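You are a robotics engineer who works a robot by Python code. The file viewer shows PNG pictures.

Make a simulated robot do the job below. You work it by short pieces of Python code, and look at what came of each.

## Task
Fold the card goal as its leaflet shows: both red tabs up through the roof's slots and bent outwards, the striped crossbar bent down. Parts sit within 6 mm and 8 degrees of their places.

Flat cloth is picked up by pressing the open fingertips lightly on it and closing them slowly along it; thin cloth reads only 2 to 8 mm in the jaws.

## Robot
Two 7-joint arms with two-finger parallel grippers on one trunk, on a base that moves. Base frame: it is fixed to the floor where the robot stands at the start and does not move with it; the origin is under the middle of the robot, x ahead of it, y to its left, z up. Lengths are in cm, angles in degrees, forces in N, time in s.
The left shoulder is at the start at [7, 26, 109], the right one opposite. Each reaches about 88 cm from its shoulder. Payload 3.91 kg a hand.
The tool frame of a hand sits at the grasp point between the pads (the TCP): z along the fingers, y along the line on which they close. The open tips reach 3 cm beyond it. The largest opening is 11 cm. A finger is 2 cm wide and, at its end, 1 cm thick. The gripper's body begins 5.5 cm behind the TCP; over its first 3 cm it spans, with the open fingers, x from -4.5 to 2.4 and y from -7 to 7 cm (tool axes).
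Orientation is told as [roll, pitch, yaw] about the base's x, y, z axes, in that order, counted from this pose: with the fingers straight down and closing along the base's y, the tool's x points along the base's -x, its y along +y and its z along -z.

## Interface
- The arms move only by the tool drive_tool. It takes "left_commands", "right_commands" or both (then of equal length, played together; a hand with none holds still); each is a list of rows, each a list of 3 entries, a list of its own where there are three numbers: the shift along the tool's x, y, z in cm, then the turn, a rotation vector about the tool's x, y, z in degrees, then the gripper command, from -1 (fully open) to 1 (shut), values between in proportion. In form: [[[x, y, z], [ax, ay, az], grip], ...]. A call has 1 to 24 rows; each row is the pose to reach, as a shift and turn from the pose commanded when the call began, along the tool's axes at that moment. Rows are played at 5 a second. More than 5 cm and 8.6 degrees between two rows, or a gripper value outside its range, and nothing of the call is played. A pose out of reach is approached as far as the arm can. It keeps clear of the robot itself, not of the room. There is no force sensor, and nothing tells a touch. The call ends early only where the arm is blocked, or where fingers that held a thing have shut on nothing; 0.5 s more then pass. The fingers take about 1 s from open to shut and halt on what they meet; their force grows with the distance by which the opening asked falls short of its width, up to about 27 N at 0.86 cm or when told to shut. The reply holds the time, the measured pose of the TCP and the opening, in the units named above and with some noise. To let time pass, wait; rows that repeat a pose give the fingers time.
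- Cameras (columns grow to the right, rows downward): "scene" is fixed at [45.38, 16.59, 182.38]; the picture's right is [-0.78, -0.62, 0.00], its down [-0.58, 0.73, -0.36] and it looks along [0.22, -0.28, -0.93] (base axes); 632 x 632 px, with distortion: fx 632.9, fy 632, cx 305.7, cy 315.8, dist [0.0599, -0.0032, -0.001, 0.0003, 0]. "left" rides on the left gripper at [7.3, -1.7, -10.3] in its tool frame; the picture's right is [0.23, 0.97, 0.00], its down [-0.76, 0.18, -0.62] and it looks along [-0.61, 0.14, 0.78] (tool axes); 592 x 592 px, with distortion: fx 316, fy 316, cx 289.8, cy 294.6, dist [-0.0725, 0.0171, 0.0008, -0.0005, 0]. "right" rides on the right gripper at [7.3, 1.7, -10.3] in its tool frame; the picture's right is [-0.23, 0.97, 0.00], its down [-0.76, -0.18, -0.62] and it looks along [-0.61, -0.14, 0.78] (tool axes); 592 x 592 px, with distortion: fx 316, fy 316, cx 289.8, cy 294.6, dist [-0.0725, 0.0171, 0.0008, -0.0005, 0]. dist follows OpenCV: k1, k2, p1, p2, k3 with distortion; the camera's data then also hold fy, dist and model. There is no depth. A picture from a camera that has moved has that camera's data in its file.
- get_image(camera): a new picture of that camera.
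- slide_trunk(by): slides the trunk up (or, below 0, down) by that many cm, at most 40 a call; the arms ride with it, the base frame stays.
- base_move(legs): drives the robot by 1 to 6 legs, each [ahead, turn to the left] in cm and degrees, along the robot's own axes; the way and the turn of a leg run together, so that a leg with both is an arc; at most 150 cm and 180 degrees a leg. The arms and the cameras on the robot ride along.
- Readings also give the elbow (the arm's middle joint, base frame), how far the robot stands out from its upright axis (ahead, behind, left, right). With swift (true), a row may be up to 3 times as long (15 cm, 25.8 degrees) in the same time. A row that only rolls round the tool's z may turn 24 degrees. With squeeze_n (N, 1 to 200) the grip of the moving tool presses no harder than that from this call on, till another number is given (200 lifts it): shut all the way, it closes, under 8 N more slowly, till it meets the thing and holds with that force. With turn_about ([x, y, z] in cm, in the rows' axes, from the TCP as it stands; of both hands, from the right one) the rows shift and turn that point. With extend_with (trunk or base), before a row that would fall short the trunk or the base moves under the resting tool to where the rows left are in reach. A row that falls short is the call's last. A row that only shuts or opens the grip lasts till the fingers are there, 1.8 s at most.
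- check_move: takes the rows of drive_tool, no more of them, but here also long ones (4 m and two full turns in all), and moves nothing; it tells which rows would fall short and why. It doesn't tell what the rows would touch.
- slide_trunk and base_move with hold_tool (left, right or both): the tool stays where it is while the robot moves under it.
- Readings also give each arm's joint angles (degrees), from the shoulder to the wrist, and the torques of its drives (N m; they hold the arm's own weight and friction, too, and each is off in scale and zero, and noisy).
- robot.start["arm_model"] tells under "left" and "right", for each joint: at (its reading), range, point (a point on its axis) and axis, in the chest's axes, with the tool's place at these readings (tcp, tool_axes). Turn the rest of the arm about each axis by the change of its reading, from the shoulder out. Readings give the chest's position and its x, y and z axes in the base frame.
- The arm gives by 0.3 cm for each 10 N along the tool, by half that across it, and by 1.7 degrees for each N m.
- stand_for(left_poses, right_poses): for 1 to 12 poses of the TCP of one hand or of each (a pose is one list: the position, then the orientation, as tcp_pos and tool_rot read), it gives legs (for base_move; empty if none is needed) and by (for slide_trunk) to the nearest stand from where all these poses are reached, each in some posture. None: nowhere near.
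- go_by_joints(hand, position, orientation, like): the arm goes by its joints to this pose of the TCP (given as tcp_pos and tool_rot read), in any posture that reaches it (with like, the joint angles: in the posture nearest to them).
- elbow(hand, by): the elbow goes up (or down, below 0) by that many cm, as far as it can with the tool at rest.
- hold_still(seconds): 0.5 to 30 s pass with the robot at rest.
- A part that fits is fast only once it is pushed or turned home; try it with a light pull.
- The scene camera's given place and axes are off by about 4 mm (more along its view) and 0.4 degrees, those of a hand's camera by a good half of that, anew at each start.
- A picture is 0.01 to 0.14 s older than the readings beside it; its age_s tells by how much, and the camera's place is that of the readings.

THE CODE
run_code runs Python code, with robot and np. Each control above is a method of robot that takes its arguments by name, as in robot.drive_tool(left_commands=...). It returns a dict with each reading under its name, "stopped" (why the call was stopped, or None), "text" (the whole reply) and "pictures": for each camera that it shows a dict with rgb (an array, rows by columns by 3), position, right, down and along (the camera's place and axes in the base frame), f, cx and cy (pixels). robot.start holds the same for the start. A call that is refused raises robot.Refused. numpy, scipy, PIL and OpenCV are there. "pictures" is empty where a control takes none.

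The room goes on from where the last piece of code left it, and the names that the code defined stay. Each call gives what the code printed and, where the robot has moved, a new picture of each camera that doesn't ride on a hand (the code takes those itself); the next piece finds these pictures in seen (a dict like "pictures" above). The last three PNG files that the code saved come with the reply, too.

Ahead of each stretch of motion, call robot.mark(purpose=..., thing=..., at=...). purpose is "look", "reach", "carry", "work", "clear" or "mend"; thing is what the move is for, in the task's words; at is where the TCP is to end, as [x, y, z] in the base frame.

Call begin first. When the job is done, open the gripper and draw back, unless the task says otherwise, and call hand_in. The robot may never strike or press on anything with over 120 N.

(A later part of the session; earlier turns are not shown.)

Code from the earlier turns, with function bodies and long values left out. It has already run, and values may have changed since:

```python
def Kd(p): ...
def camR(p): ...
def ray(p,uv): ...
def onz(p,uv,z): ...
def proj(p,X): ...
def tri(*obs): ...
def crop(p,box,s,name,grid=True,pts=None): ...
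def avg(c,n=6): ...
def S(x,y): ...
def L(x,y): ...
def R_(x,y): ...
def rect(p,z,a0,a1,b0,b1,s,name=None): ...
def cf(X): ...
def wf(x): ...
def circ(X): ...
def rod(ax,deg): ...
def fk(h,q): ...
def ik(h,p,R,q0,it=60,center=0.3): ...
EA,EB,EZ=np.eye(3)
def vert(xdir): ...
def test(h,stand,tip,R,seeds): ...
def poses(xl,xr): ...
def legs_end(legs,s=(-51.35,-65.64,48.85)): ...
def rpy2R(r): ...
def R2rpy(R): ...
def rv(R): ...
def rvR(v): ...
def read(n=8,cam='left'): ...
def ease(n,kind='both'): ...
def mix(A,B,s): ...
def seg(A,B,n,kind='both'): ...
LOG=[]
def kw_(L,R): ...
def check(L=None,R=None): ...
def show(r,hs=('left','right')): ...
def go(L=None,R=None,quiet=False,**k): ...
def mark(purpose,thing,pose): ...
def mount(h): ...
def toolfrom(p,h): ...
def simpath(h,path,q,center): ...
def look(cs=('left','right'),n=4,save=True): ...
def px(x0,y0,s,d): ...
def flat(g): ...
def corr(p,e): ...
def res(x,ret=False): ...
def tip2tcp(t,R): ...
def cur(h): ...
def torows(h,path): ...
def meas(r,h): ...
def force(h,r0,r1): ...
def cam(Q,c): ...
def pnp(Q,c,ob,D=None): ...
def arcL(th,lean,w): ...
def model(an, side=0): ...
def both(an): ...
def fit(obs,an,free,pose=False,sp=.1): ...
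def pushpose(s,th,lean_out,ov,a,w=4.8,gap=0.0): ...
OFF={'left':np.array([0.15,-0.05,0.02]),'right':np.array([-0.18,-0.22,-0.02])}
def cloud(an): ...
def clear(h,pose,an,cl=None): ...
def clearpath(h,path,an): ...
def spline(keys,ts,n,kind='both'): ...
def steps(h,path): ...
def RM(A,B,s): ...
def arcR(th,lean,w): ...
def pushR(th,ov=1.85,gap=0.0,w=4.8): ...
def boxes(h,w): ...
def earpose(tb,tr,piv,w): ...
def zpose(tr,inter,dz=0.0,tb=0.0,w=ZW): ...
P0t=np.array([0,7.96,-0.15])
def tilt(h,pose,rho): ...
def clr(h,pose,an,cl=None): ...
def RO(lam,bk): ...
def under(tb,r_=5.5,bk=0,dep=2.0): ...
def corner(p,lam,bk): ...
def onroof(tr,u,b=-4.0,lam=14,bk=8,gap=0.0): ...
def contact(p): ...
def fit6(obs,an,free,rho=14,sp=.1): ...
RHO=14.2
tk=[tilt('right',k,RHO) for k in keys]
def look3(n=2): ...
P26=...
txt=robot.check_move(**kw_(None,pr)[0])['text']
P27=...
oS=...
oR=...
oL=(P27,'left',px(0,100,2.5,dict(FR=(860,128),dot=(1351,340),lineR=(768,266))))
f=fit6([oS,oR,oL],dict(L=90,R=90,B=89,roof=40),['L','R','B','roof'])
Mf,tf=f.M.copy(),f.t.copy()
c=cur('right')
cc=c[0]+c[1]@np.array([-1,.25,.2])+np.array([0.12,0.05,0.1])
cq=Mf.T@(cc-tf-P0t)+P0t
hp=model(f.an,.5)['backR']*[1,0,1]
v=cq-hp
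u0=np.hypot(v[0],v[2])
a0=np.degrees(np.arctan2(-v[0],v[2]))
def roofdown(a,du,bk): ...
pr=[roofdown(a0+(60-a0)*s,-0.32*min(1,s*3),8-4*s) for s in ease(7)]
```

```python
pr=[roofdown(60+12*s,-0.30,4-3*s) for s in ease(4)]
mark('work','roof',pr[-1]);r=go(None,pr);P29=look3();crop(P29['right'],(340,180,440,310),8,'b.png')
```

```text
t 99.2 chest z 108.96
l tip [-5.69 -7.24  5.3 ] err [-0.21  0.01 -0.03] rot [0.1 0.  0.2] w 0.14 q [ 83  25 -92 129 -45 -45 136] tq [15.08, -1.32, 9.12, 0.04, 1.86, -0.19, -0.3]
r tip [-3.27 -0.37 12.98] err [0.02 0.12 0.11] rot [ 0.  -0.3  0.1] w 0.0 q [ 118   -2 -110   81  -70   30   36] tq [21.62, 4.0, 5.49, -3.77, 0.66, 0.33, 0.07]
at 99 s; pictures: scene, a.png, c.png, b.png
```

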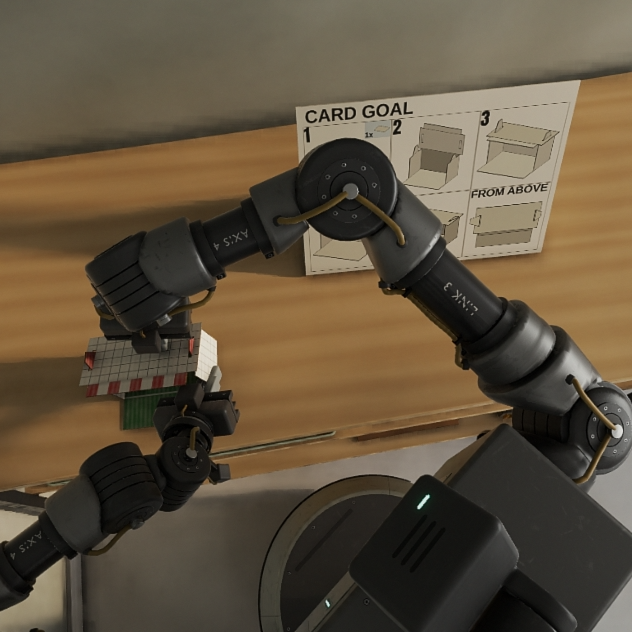

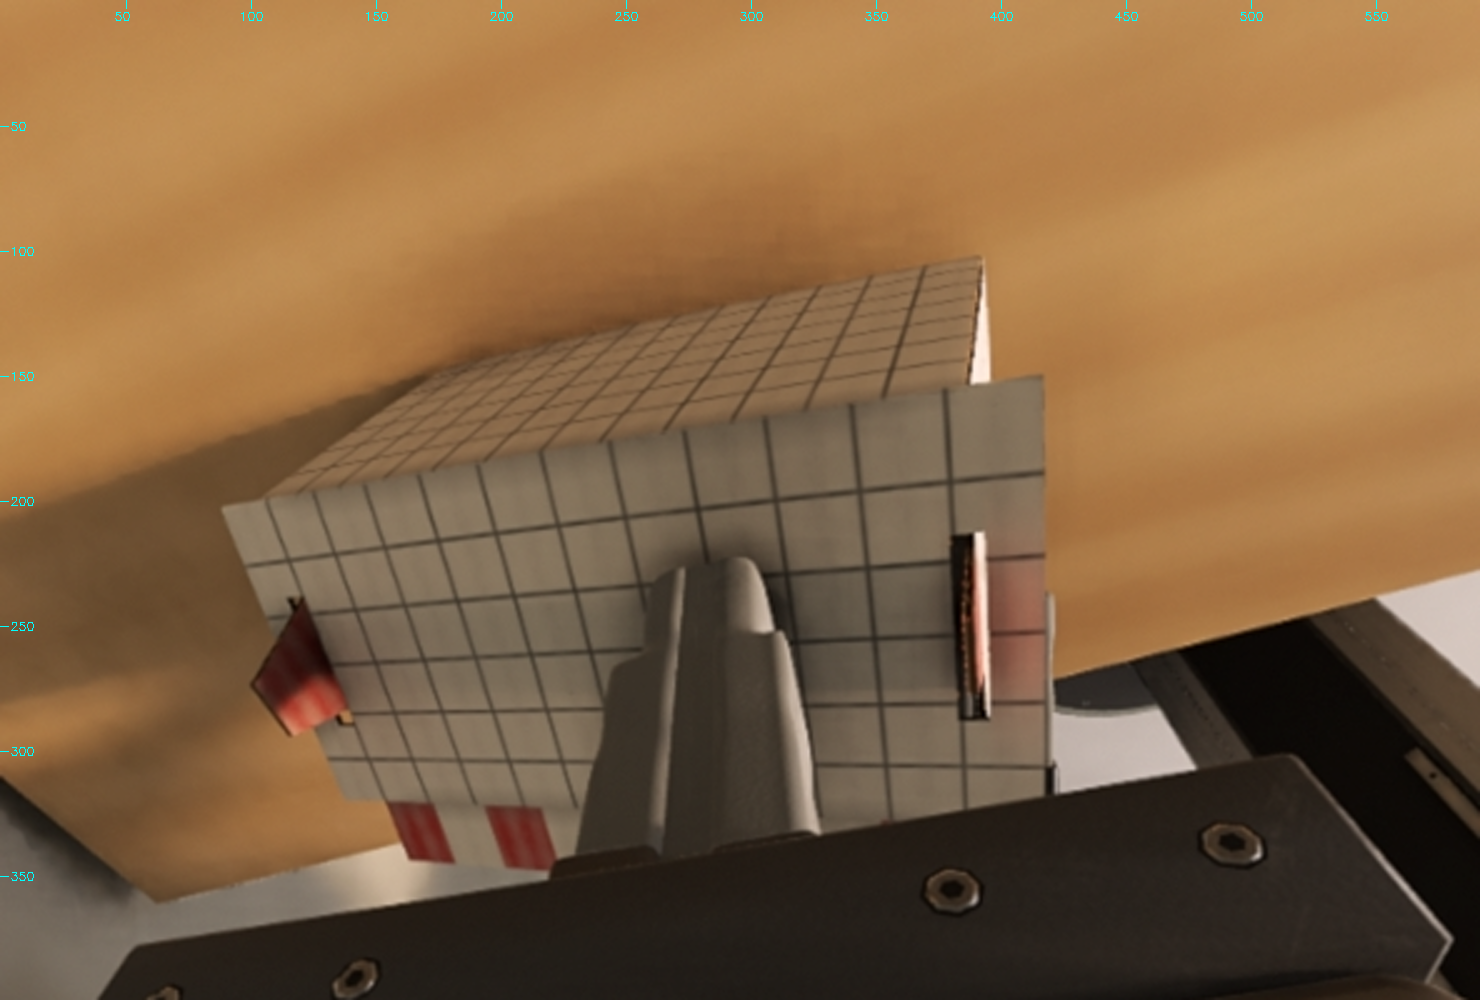

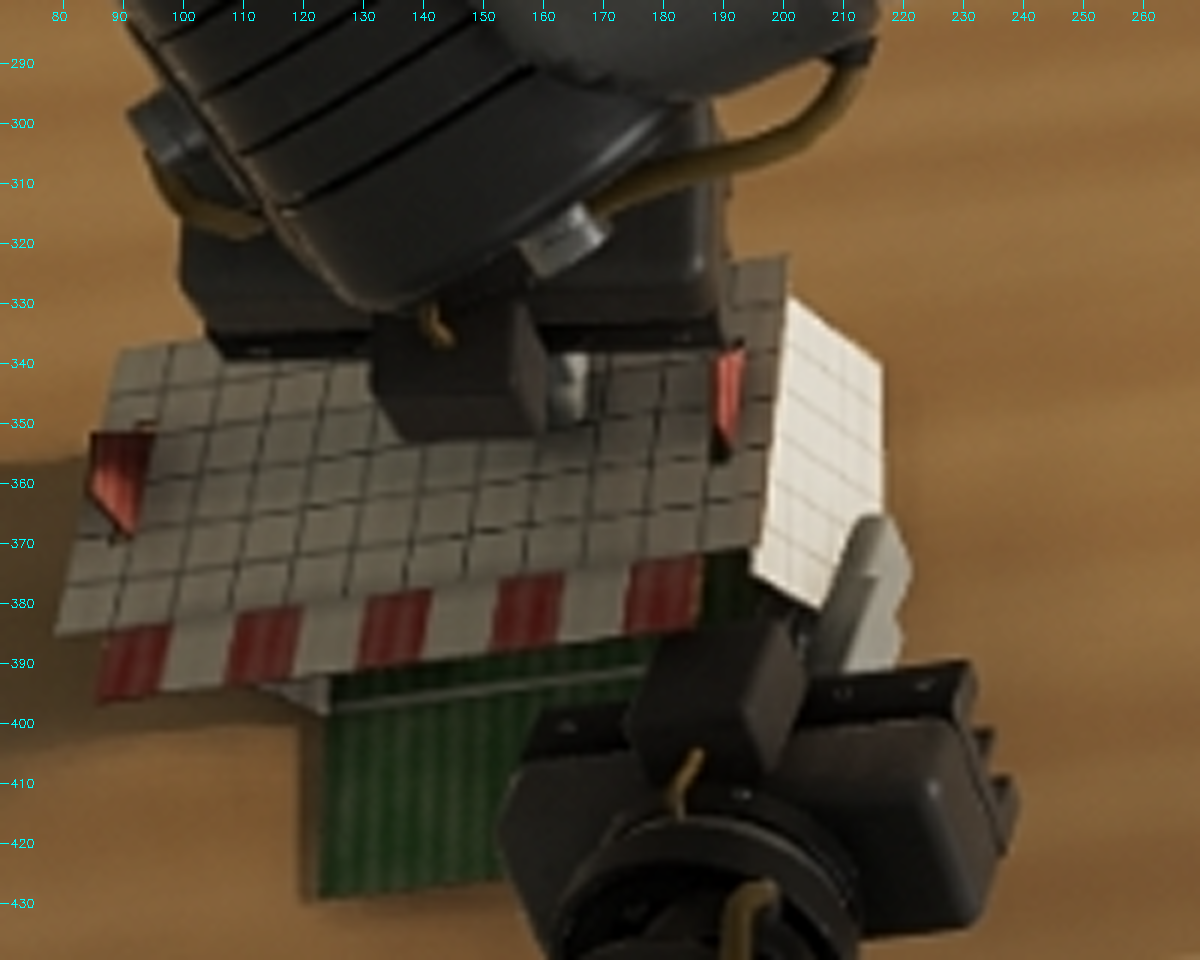

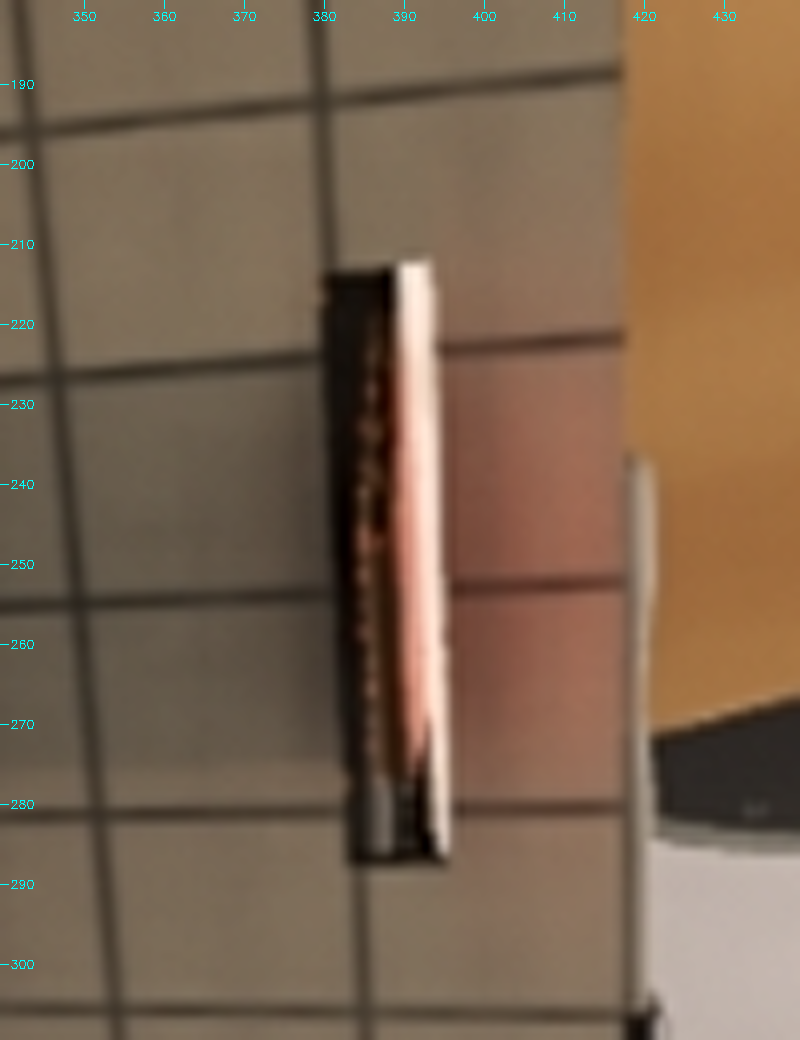

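```python
def untilt(p,d,off,dz=0): M=rod(EA,d);return (P0t+off+M@(p[0]-P0t-off)+[0,0,dz],M@p[1],p[2])
cl_,cr=cur('left'),cur('right')
pl=[untilt(cl_,14*s,OFF['left'],0.05*s) for s in ease(8)];pr=[untilt(cr,14*s,np.array([0,-0.12,-0.03]),0.05*s) for s in ease(8)]
mark('carry','card goal',pl[-1]);r=go(pl,pr,quiet=True)
cl_,cr=cur('left'),cur('right');print(cr[0]+cr[1]@np.array([-1,.25,.2]))
RL=rod(EA,-10)@rod(EB,-30)@vert(180)
def tabL(th,rad=1.25,gap=0.0,dz=0.0):
    hp=np.array([-4.0,8.0,9.17]);t=np.radians(th);d=np.array([0,np.sin(t),np.cos(t)]);n=np.array([0,-np.cos(t),np.sin(t)])
    cen=hp+rad*d+(0.09+0.3+gap)*n+[0,0,dz]      # centre of the tip's rounded outer edge
    return (cen-RL@np.array([0.75,0.7,-0.1])+OFF['left'],RL,0.0)
T0=tabL(0,gap=0.5);print(T0[0])
A=(cl_[0],cl_[1],2.0)
pl=[A]+spline([A,((-10.5,-8.1,2.6),cl_[1],2.0),((-13.6,-3.5,6),RM(cl_,T0,.25),.5),((-12,2.8,11.4),RM(cl_,T0,.7),0),((-6,5.8,11.7),RM(cl_,T0,.95),0),T0],[0,1.1,2.3,3.7,4.8,5.5],21)
Rr=RO(17,-4);cq=cr[0]+cr[1]@np.array([-1,.25,.2]);Hd=(np.array([-4.08,cq[1],8.72])-Rr@np.array([-1,.25,.2]),Rr,0.0)
pr=[cr]*6+seg(cr,Hd,6)
AN=dict(L=90,R=90,B=90,roof=90);clearpath('left',pl[:9],dict(AN,roof=75));clearpath('left',pl[6:],AN);print(steps('left',pl))
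txt=robot.check_move(**kw_(pl,pr)[0])['text'];print(txt)
P30=look3()
```

```text
[-4.3   -3.584 10.274]
[-3.08   6.341 10.846]
left [(0.69, 'bar', 'side'), (0.96, 'R', 'fin+'), (0.96, 'R', 'tip+'), (0.96, 'R', 'tip+'), (1.29, 'R', 'tip+'), (2.09, 'R', 'tip+'), (2.89, 'R', 'tip-'), (3.83, 'R', 'tip-'), (4.88, 'R', 'tip-')]
left [(2.89, 'R', 'tip-'), (3.83, 'R', 'tip-'), (4.03, 'bar', 'tip-'), (3.53, 'bar', 'tip-'), (2.78, 'bar', 'tip-'), (2.29, 'bar', 'tip+'), (2.56, 'bar', 'tip+'), (2.93, 'bar', 'tip+'), (2.65, 'bar', 'tip+'), (1.98, 'bar', 'tip+'), (1.99, 'bar', 'tip+'), (1.39, 'tL', 'tip+'), (0.77, 'tL', 'tip+'), (0.52, 'tL', 'tip+'), (0.35, 'tL', 'tip+'), (0.27, 'tL', 'tip+')]
(np.float64(2.8), np.float64(2.4))
every row is in reach
at 101 s; pictures: scene, a.png, b.png, c.png
```

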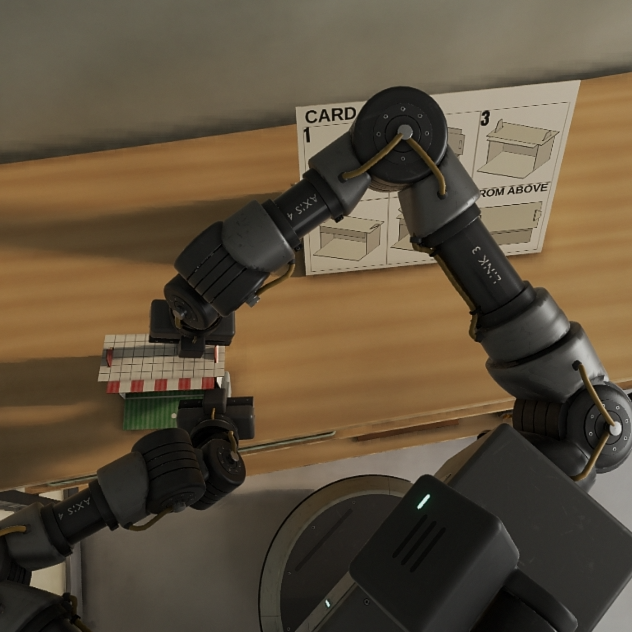

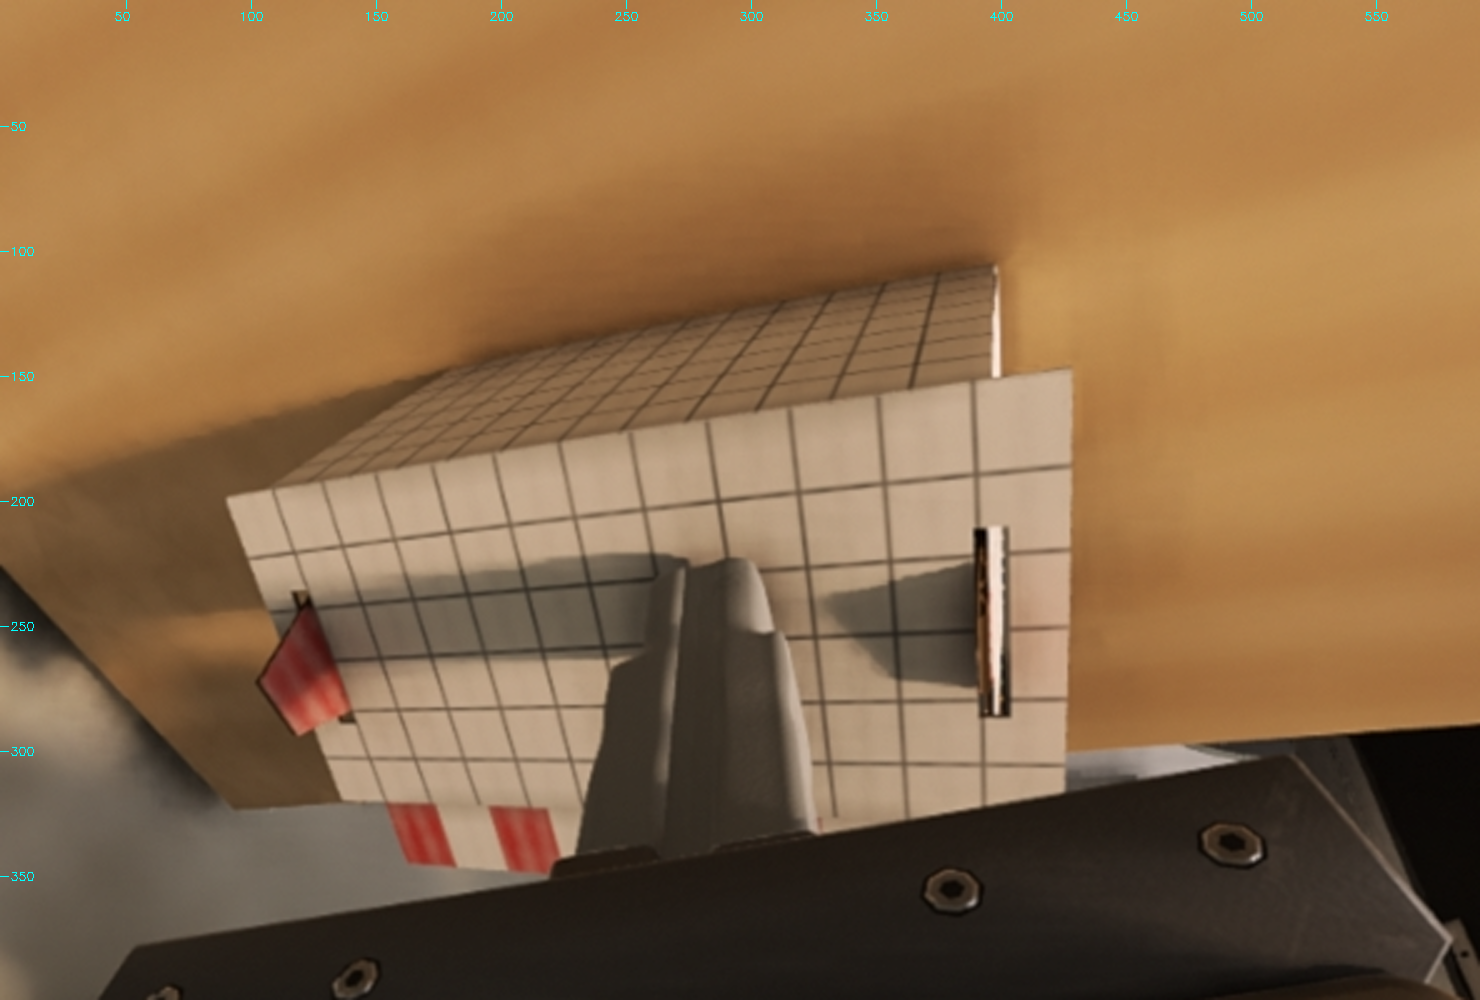

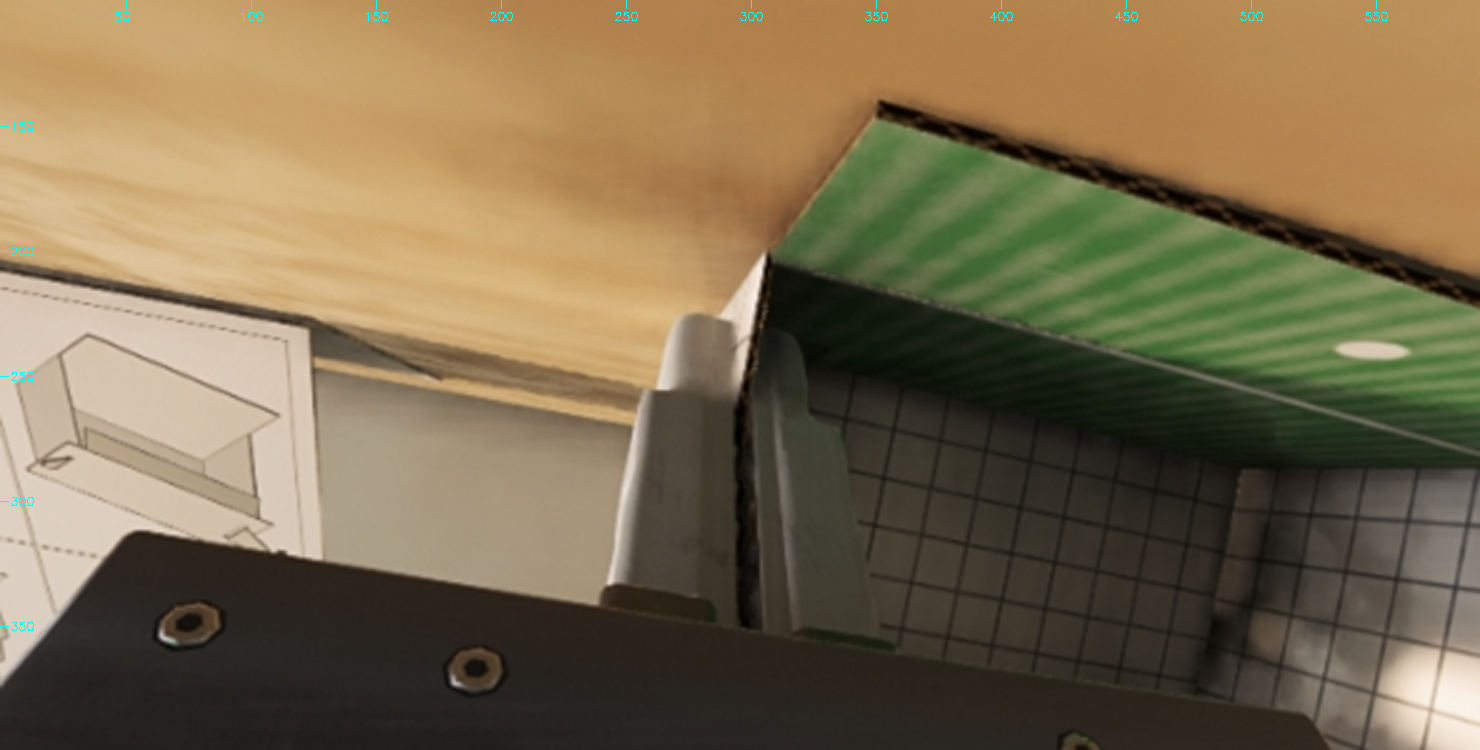

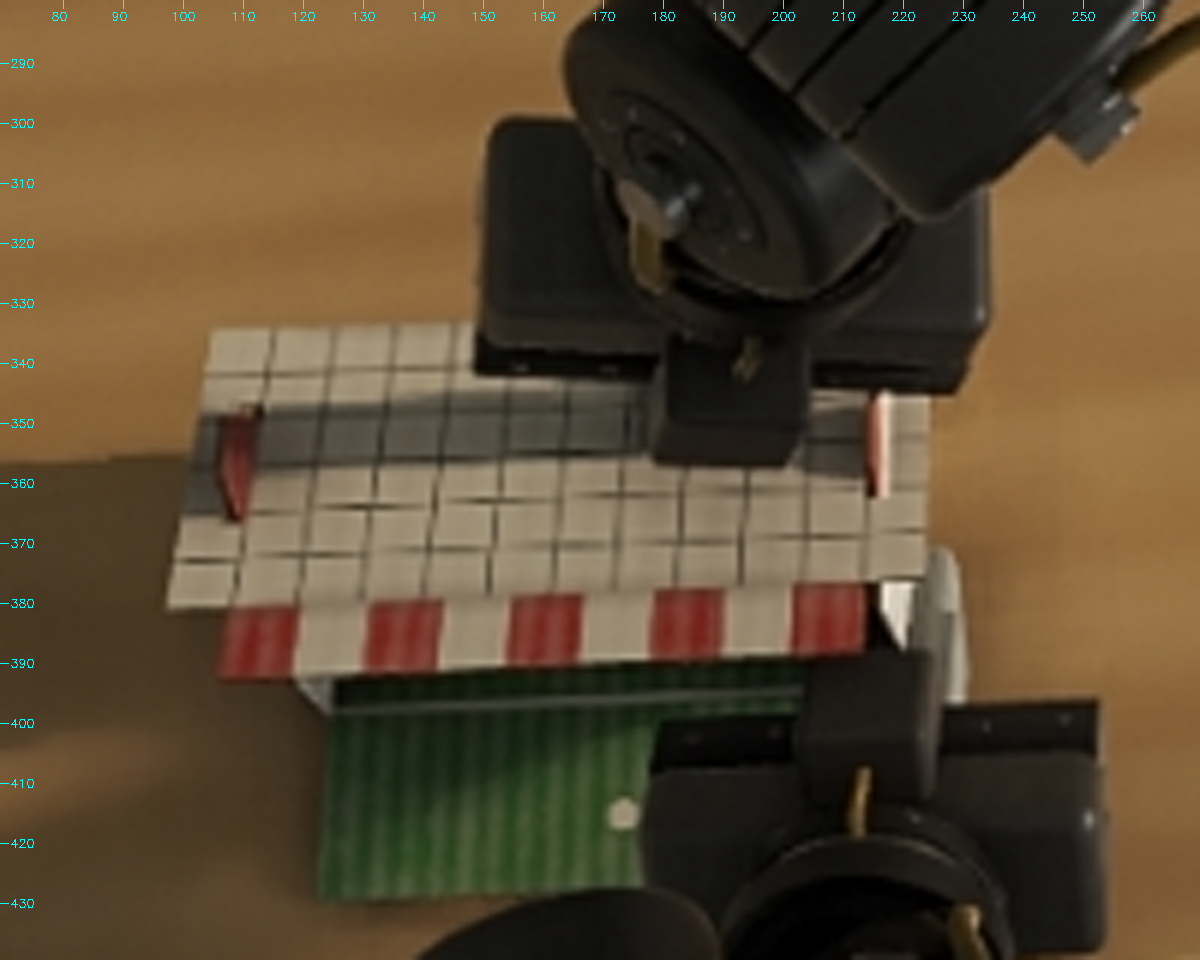

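```python
T0=tabL(0,gap=0.8);T0=(T0[0]+[-.2,0,0],T0[1],0.0)
pl=[A]+spline([A,((-10.5,-8.1,2.6),cl_[1],2.0),((-13.6,-3.5,6),RM(cl_,T0,.25),.5),((-12,2.8,11.4),RM(cl_,T0,.7),0),((-6,5.5,11.7),RM(cl_,T0,.95),0),T0],[0,1.1,2.3,3.7,4.8,5.5],21)
Hd=(np.array([-4.33,cq[1]+0.1,8.75])-Rr@np.array([-1,.25,.2]),Rr,0.0);pr=[cr]*6+seg(cr,Hd,6)
mark('reach','left red tab',pl[-1]);r=go(pl,pr);P31=look3()
```

```text
t 106.8 chest z 109.11
l tip [-3.57  6.04 10.8 ] err [-0.29 -0.   -0.04] rot [ 0.3 -0.3  0.1] w 0.03 q [102  26 -94 102 -59   0 129] tq [17.54, -1.12, 9.63, -1.26, 1.21, -0.08, -0.34]
r tip [-3.39 -3.07  9.39] err [-0.04  0.25  0.31] rot [ 0.2 -0.1 -0.1] w 0.0 q [ 114    9 -107  106  -63    4   51] tq [18.1, 3.2, 4.54, -2.83, 0.21, -0.2, 0.09]
at 107 s; pictures: scene, a.png, b.png, c.png
```

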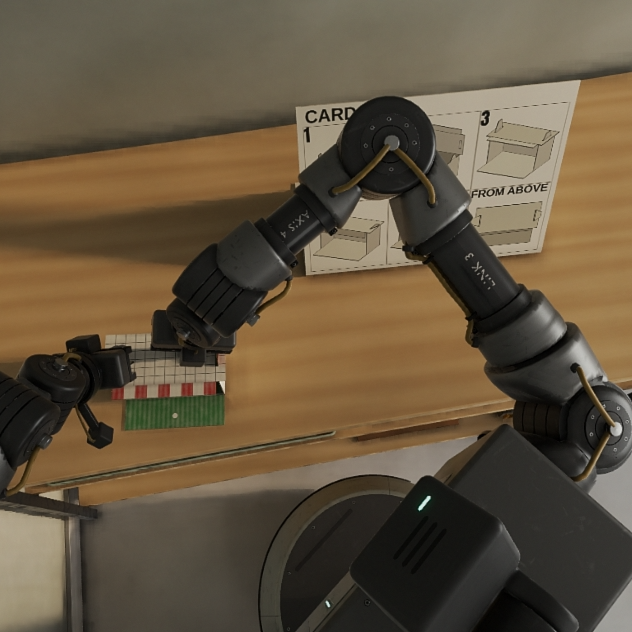

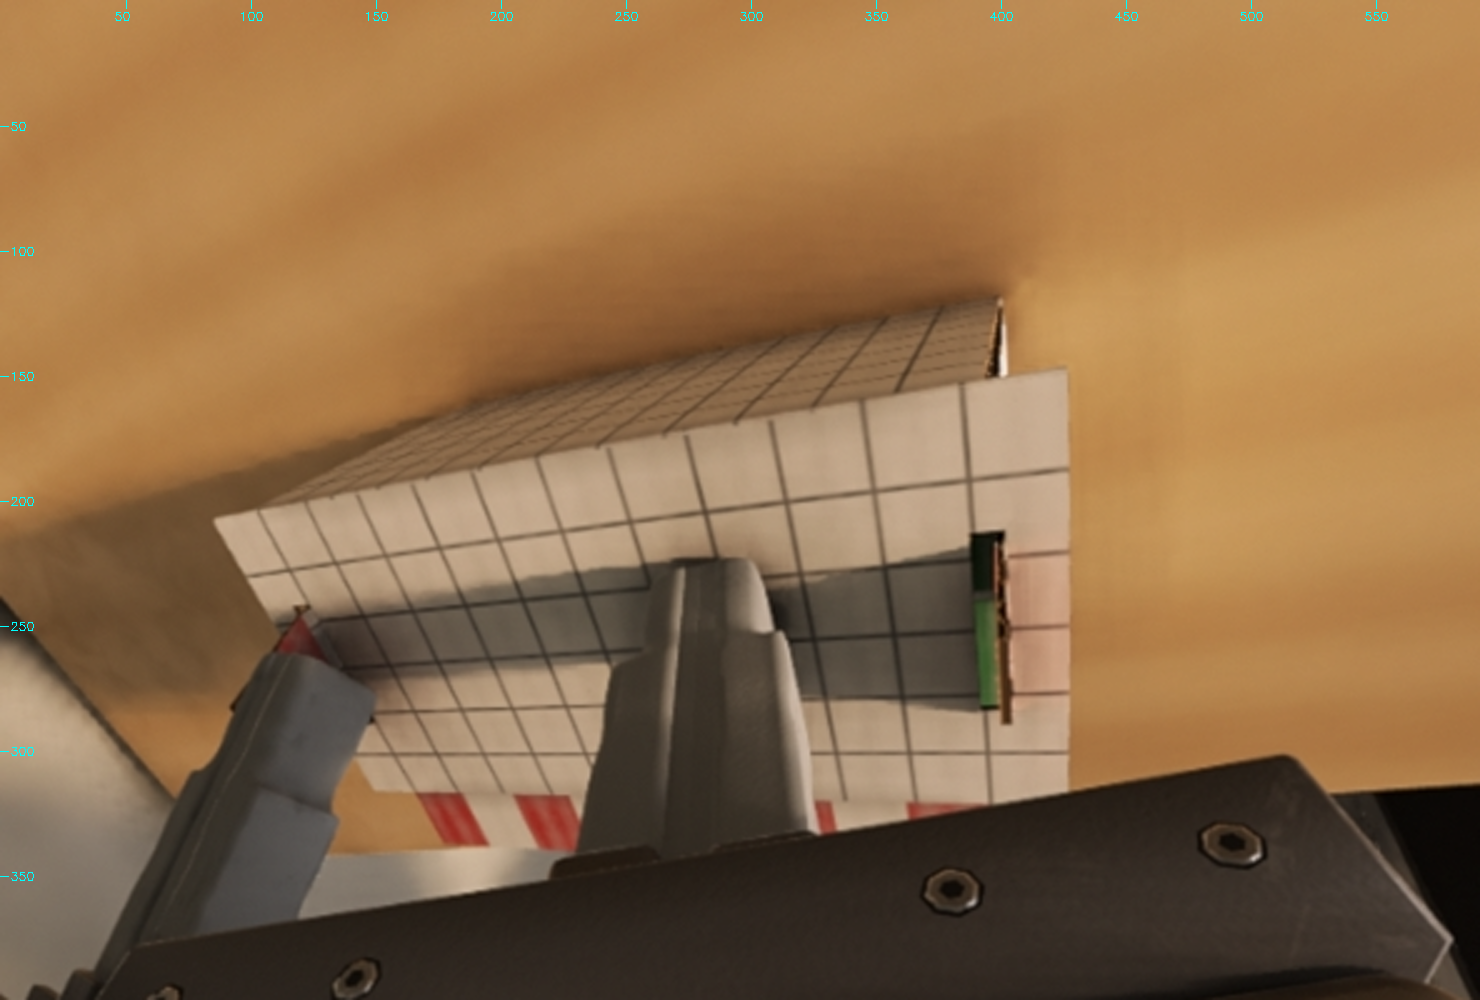

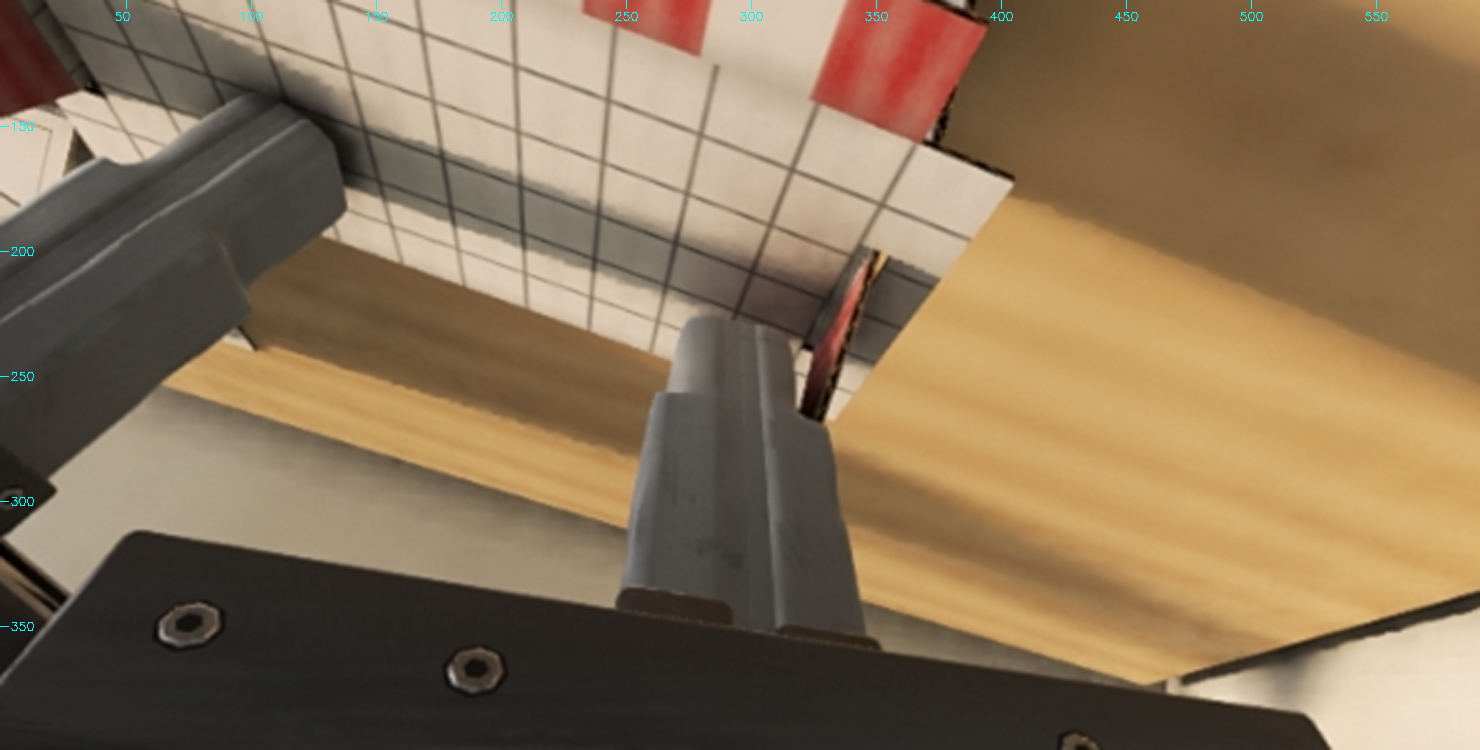

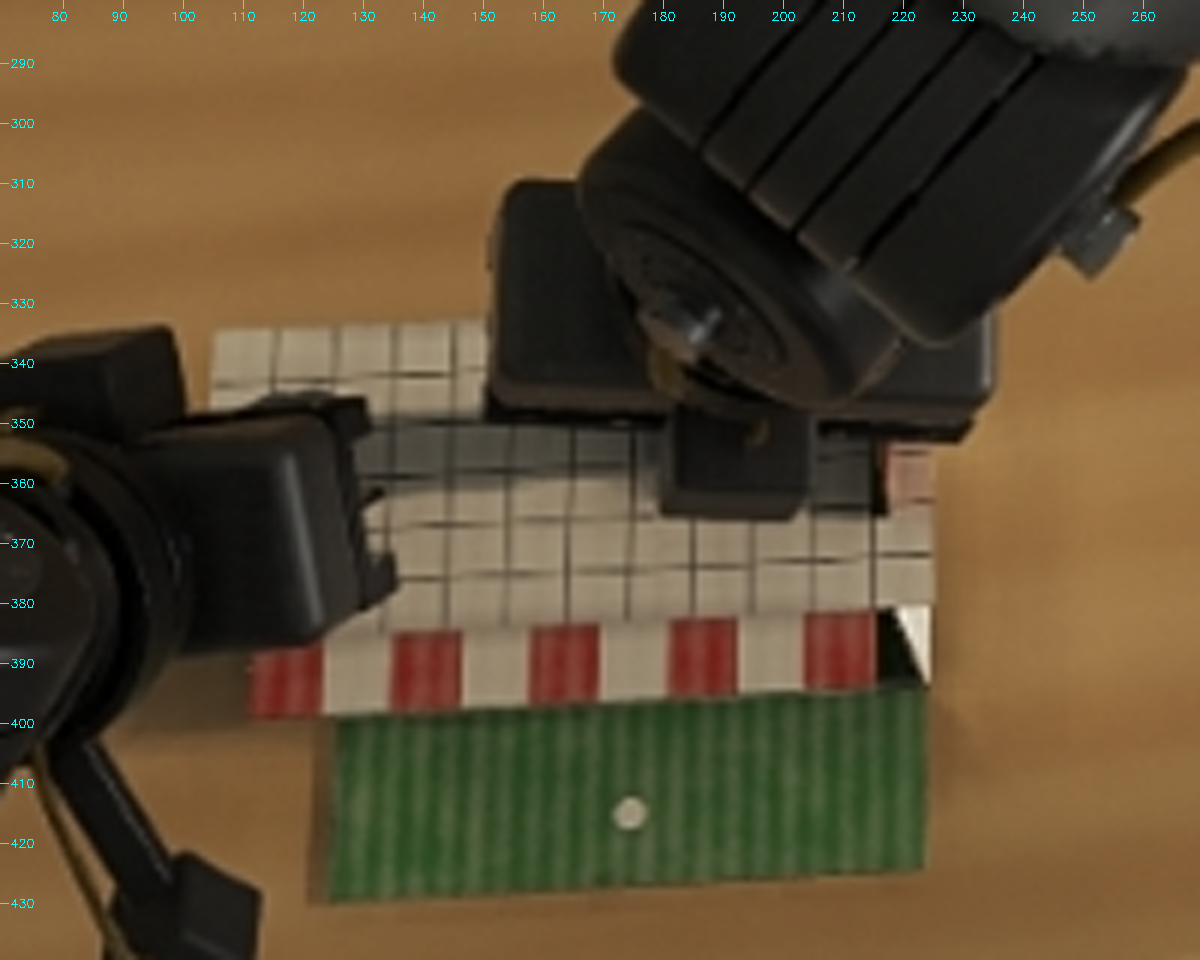

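```python
oS=(P31,'scene',px(70,280,6,{'FL':(324,904),'FR':(926,871),'dot':(630,812),"roofLn'":(214,331),"barLf'":(249,721),"barRf'":(874,687),"roofRf'":(933,607)}))
oR=(P31,'right',px(0,0,2.5,{"roofRn'":(1067,368),"roofLn'":(214,519),"roofLf'":(374,791),"barLf'":(447,845),"barLn'":(416,792),"BR'":(999,297),"sR1'":(970,535),"sR2'":(1005,531),"sR4'":(980,710)}))
oL=(P31,'left',px(0,100,2.5,{"roofLf'":(1013,184),"barLn'":(920,143),"barLf'":(987,29),"roofLn'":(838,420)}))
f=fit([oS,oR,oL],AN,['B','roof'],pose=True)
crop(P31['left'],(280,170,400,290),8,'a.png')
D=both(dict(AN,B=f.x[0],roof=f.x[1]));q=f.x[2:5]
pp=proj(corr(cam(P31,'left'),f.x[-6:]),[wf(rod(EZ,q[2])@D[k]+[q[0],q[1],0]) for k in ['LTf','LTb','LTtf','LTtb',"LTf'","LTtf'","sL1'","sL2'","sL3'","sL4'"]]);crop(P31['left'],(280,170,400,290),8,'a.png',pts=pp)
```

```text
{'B': (88.7, 0.2), 'roof': (90.9, 0.3)} pose [-0.16 -0.2   0.17] rms 0.99 cam shift [array([0.01, 0.  , 0.  ]), array([ 0.12, -0.01, -0.06]), array([-0.28, -0.06, -0.14])]
at 107 s; pictures: a.png
```

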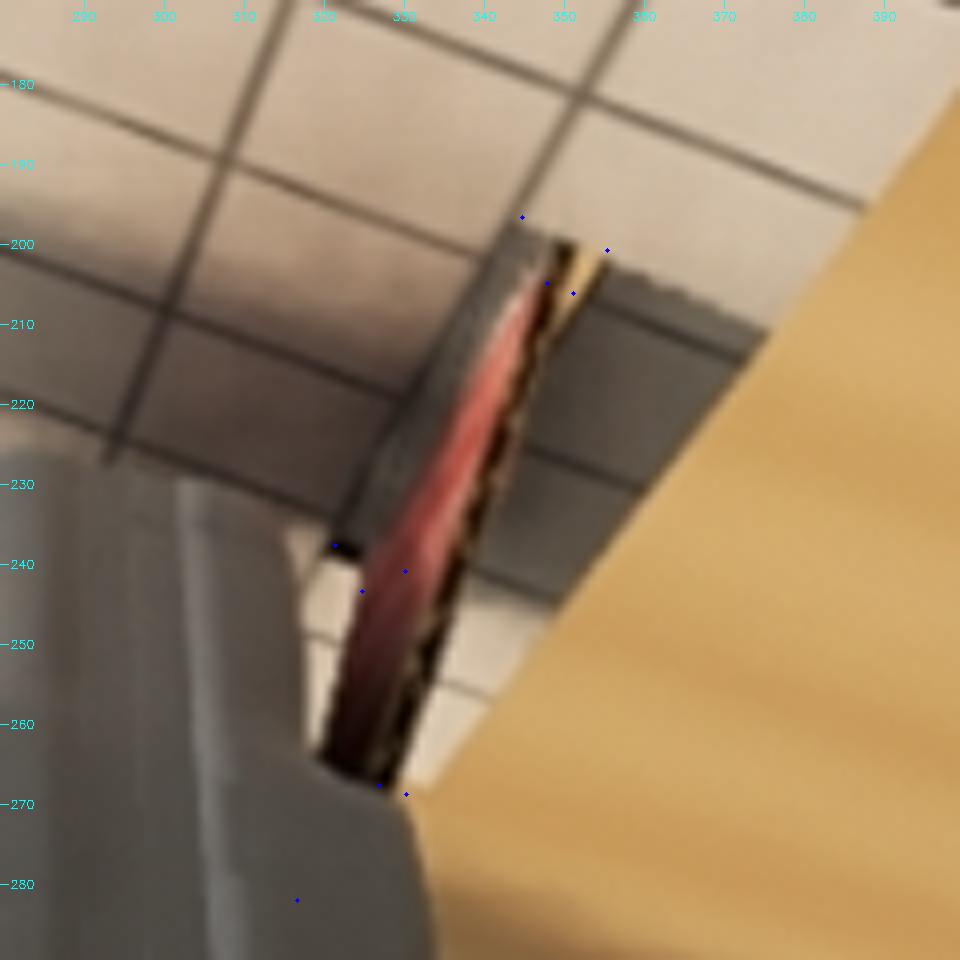

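```python
def tL(th,rad=1.05,gap=0,dz=0):
    p=tabL(th,rad,gap,dz+0.05);return (p[0]+[-.2,0,0],p[1],0.0)
pl=[tL(0,1.15,0.25)]+[tL(t) for t in (10,28,46,62,76,88,96)]+[tL(96,dz=-0.15),tL(96,dz=-0.3)]+[tL(96,dz=-0.3)]*3
mark('work','left red tab',pl[-1]);r=go(pl);print(force('left',LOG[-2][0],r));P32=look3(1)
```

```text
t 109.5 chest z 109.12
l tip [-3.36  8.24  9.92] err [-0.08 -0.07  0.29] rot [ 0.3 -0.1  0.2] w 0.03 q [101  28 -95  99 -58   2 124] tq [14.44, -1.53, 6.08, -0.68, 0.45, 0.21, -0.23]
r tip [-3.37 -3.04  9.39] err [-0.02  0.29  0.31] rot [ 0.3 -0.3 -0.1] w 0.0 q [ 114    9 -107  106  -63    3   51] tq [18.28, 2.19, 4.76, -2.05, 0.28, 0.24, 0.14]
[0.3 0.1 6.7]
at 110 s; pictures: scene, a.png, b.png, c.png
```

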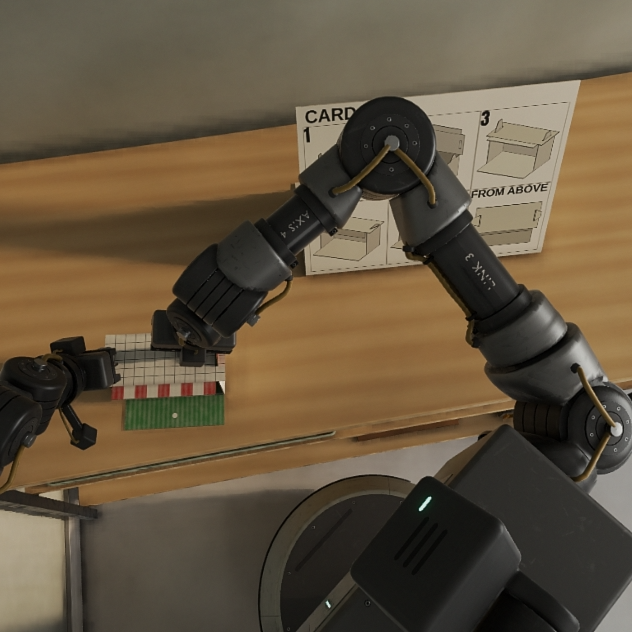

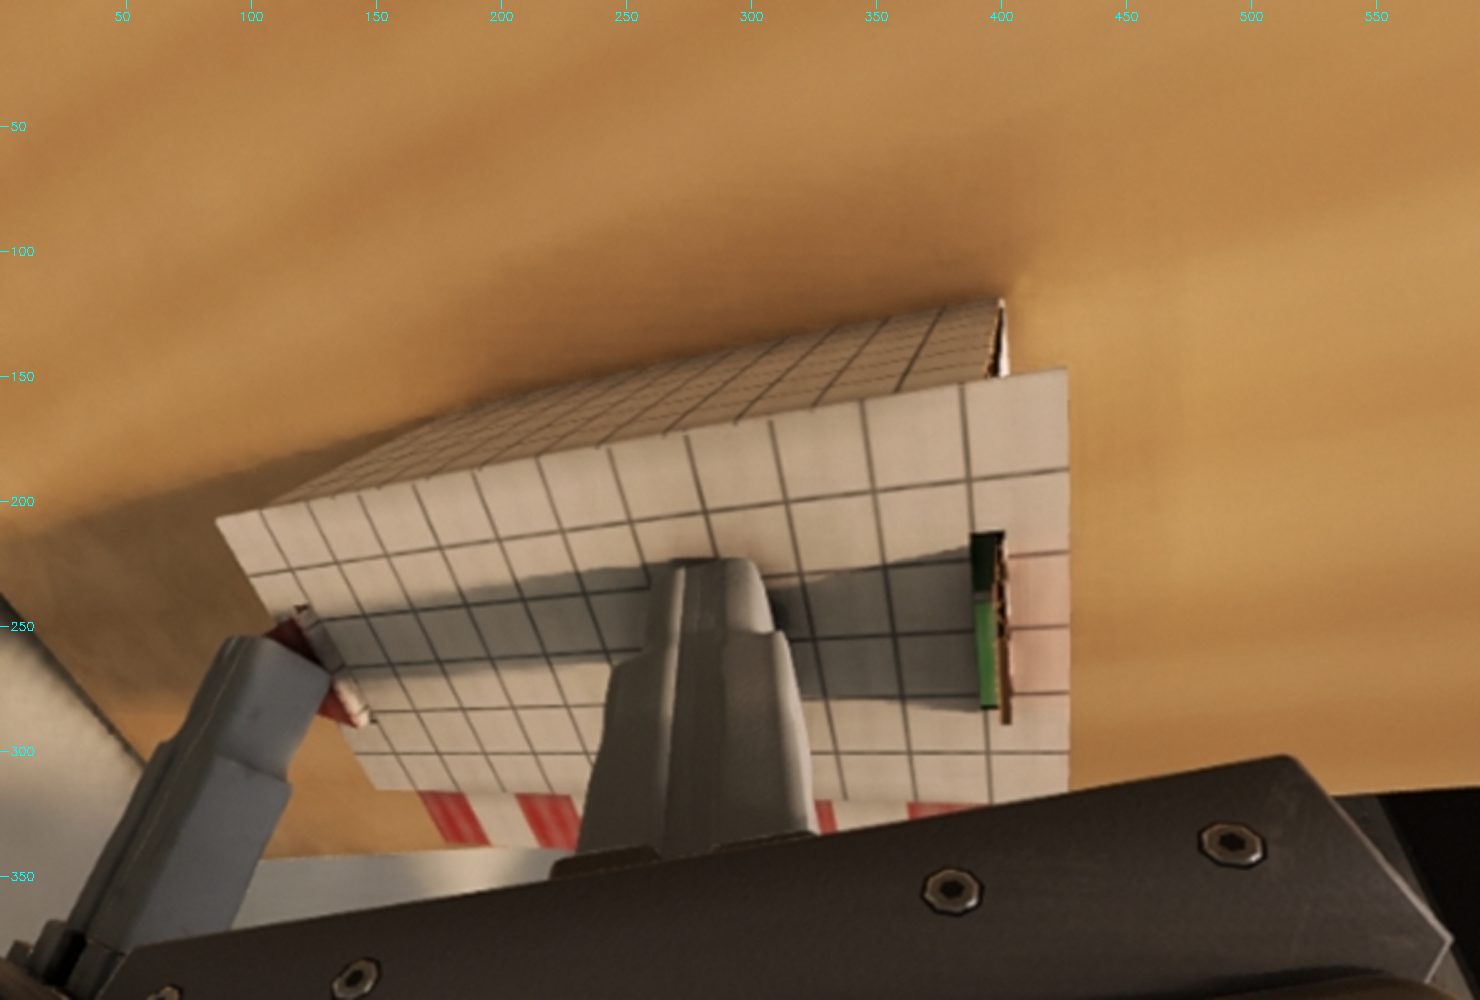

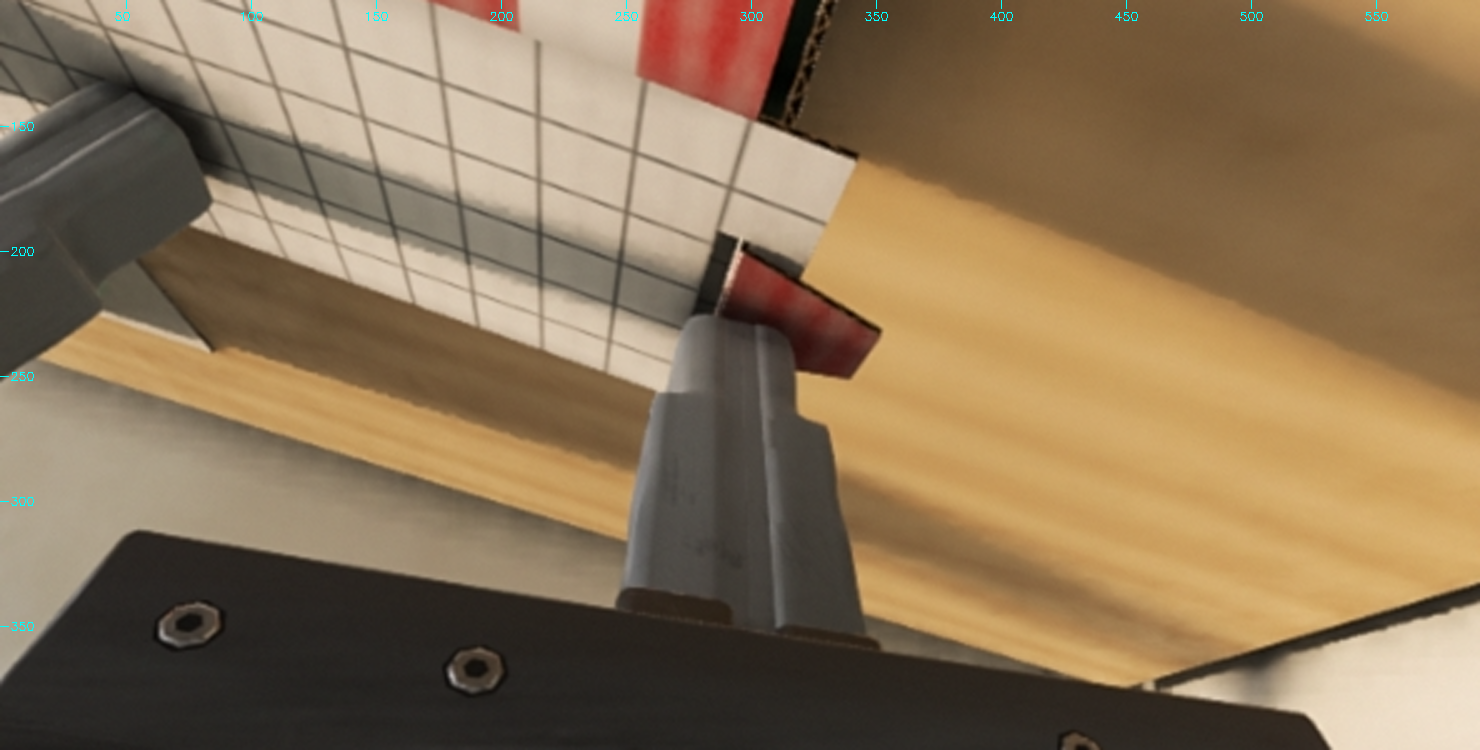

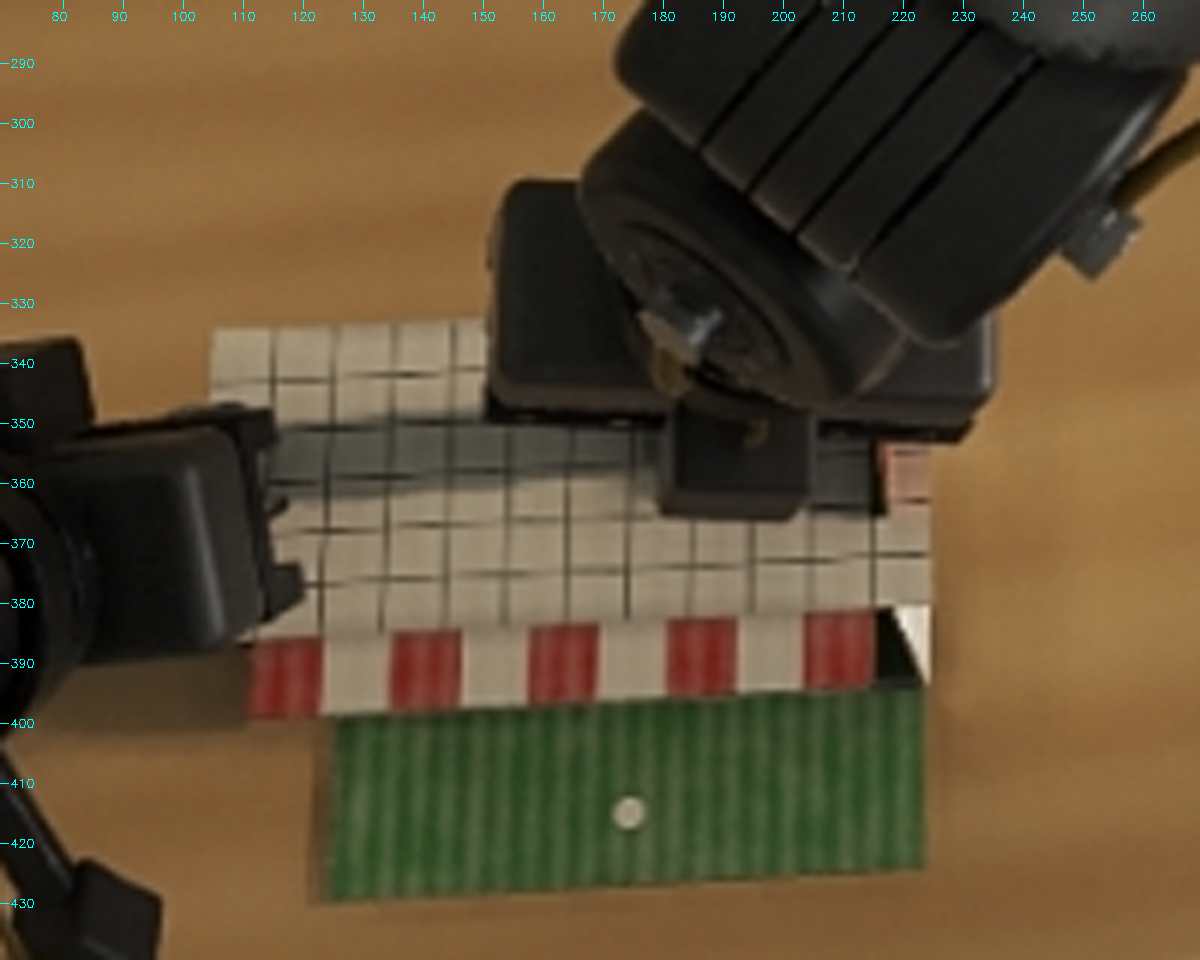

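```python
fit([(P32,'left',px(0,100,2.5,{"roofLf'":(856,160),"barLn'":(757,118),'LTf':(743,251),'LTtf':(881,333),'LTtb':(849,380)}))],dict(AN,B=88.7,roof=90.9,tL=90),['tL'],pose=True)
RR=RO(10,-3)
def tR(th,rad=1.0,gap=0.0,dz=0.0):
    hp=np.array([-4.15,-8.33,9.19]);t=np.radians(th);d=np.array([0,-np.sin(t),np.cos(t)]);n=np.array([0,np.cos(t),np.sin(t)])
    cen=hp+rad*d+(0.09+0.3+gap)*n+[0,0,dz]
    return (cen-RR@np.array([0,0.7,-0.1]),RR,0.0)
c=cur('right');S0=tR(0,1.05,0.3)
pr=spline([c,(c[0]+[-.05,-.25,.9],RM(c,S0,.15),0.),(tR(0,1.1,1.5)[0],RM(c,S0,.75),0.),S0],[0,1,2.3,3.3],6,'lin')+[tR(t) for t in (12,30,47,62,76,88,96)]+[tR(96,dz=-0.15)]+[tR(96,dz=-0.3)]*4
print([p[0].round(1).tolist() for p in pr[:7]])
mark('work','right red tab',pr[-1]);r=go(None,pr);P33=look3(1)
```

```text
{'tL': (90.6, 0.7)} pose [0.61 0.11 2.54] rms 1.64 cam shift [array([-0.  , -0.  ,  0.09])]
[[-3.4, -3.4, 9.7], [-3.4, -3.6, 10.0], [-3.8, -4.5, 10.2], [-4.1, -5.6, 10.3], [-4.1, -6.3, 10.3], [-4.1, -6.9, 10.3], [-4.1, -7.4, 10.3]]
t 113.2 chest z 109.11
l tip [-3.41  8.27  9.81] err [-0.13 -0.04  0.18] rot [ 0.3 -0.1  0.1] w 0.03 q [101  28 -95  99 -58   2 124] tq [15.05, -0.78, 5.95, -1.59, 0.11, 0.12, -0.32]
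r tip [-4.31 -8.66  9.61] err [-0.16 -0.    0.42] rot [ 0.1 -0.2 -0.1] w 0.0 q [ 116   11 -106  113  -67    9   55] tq [17.9, 1.14, 5.24, -2.45, 0.49, 0.13, 0.11]
at 113 s; pictures: scene, a.png, b.png, c.png
```

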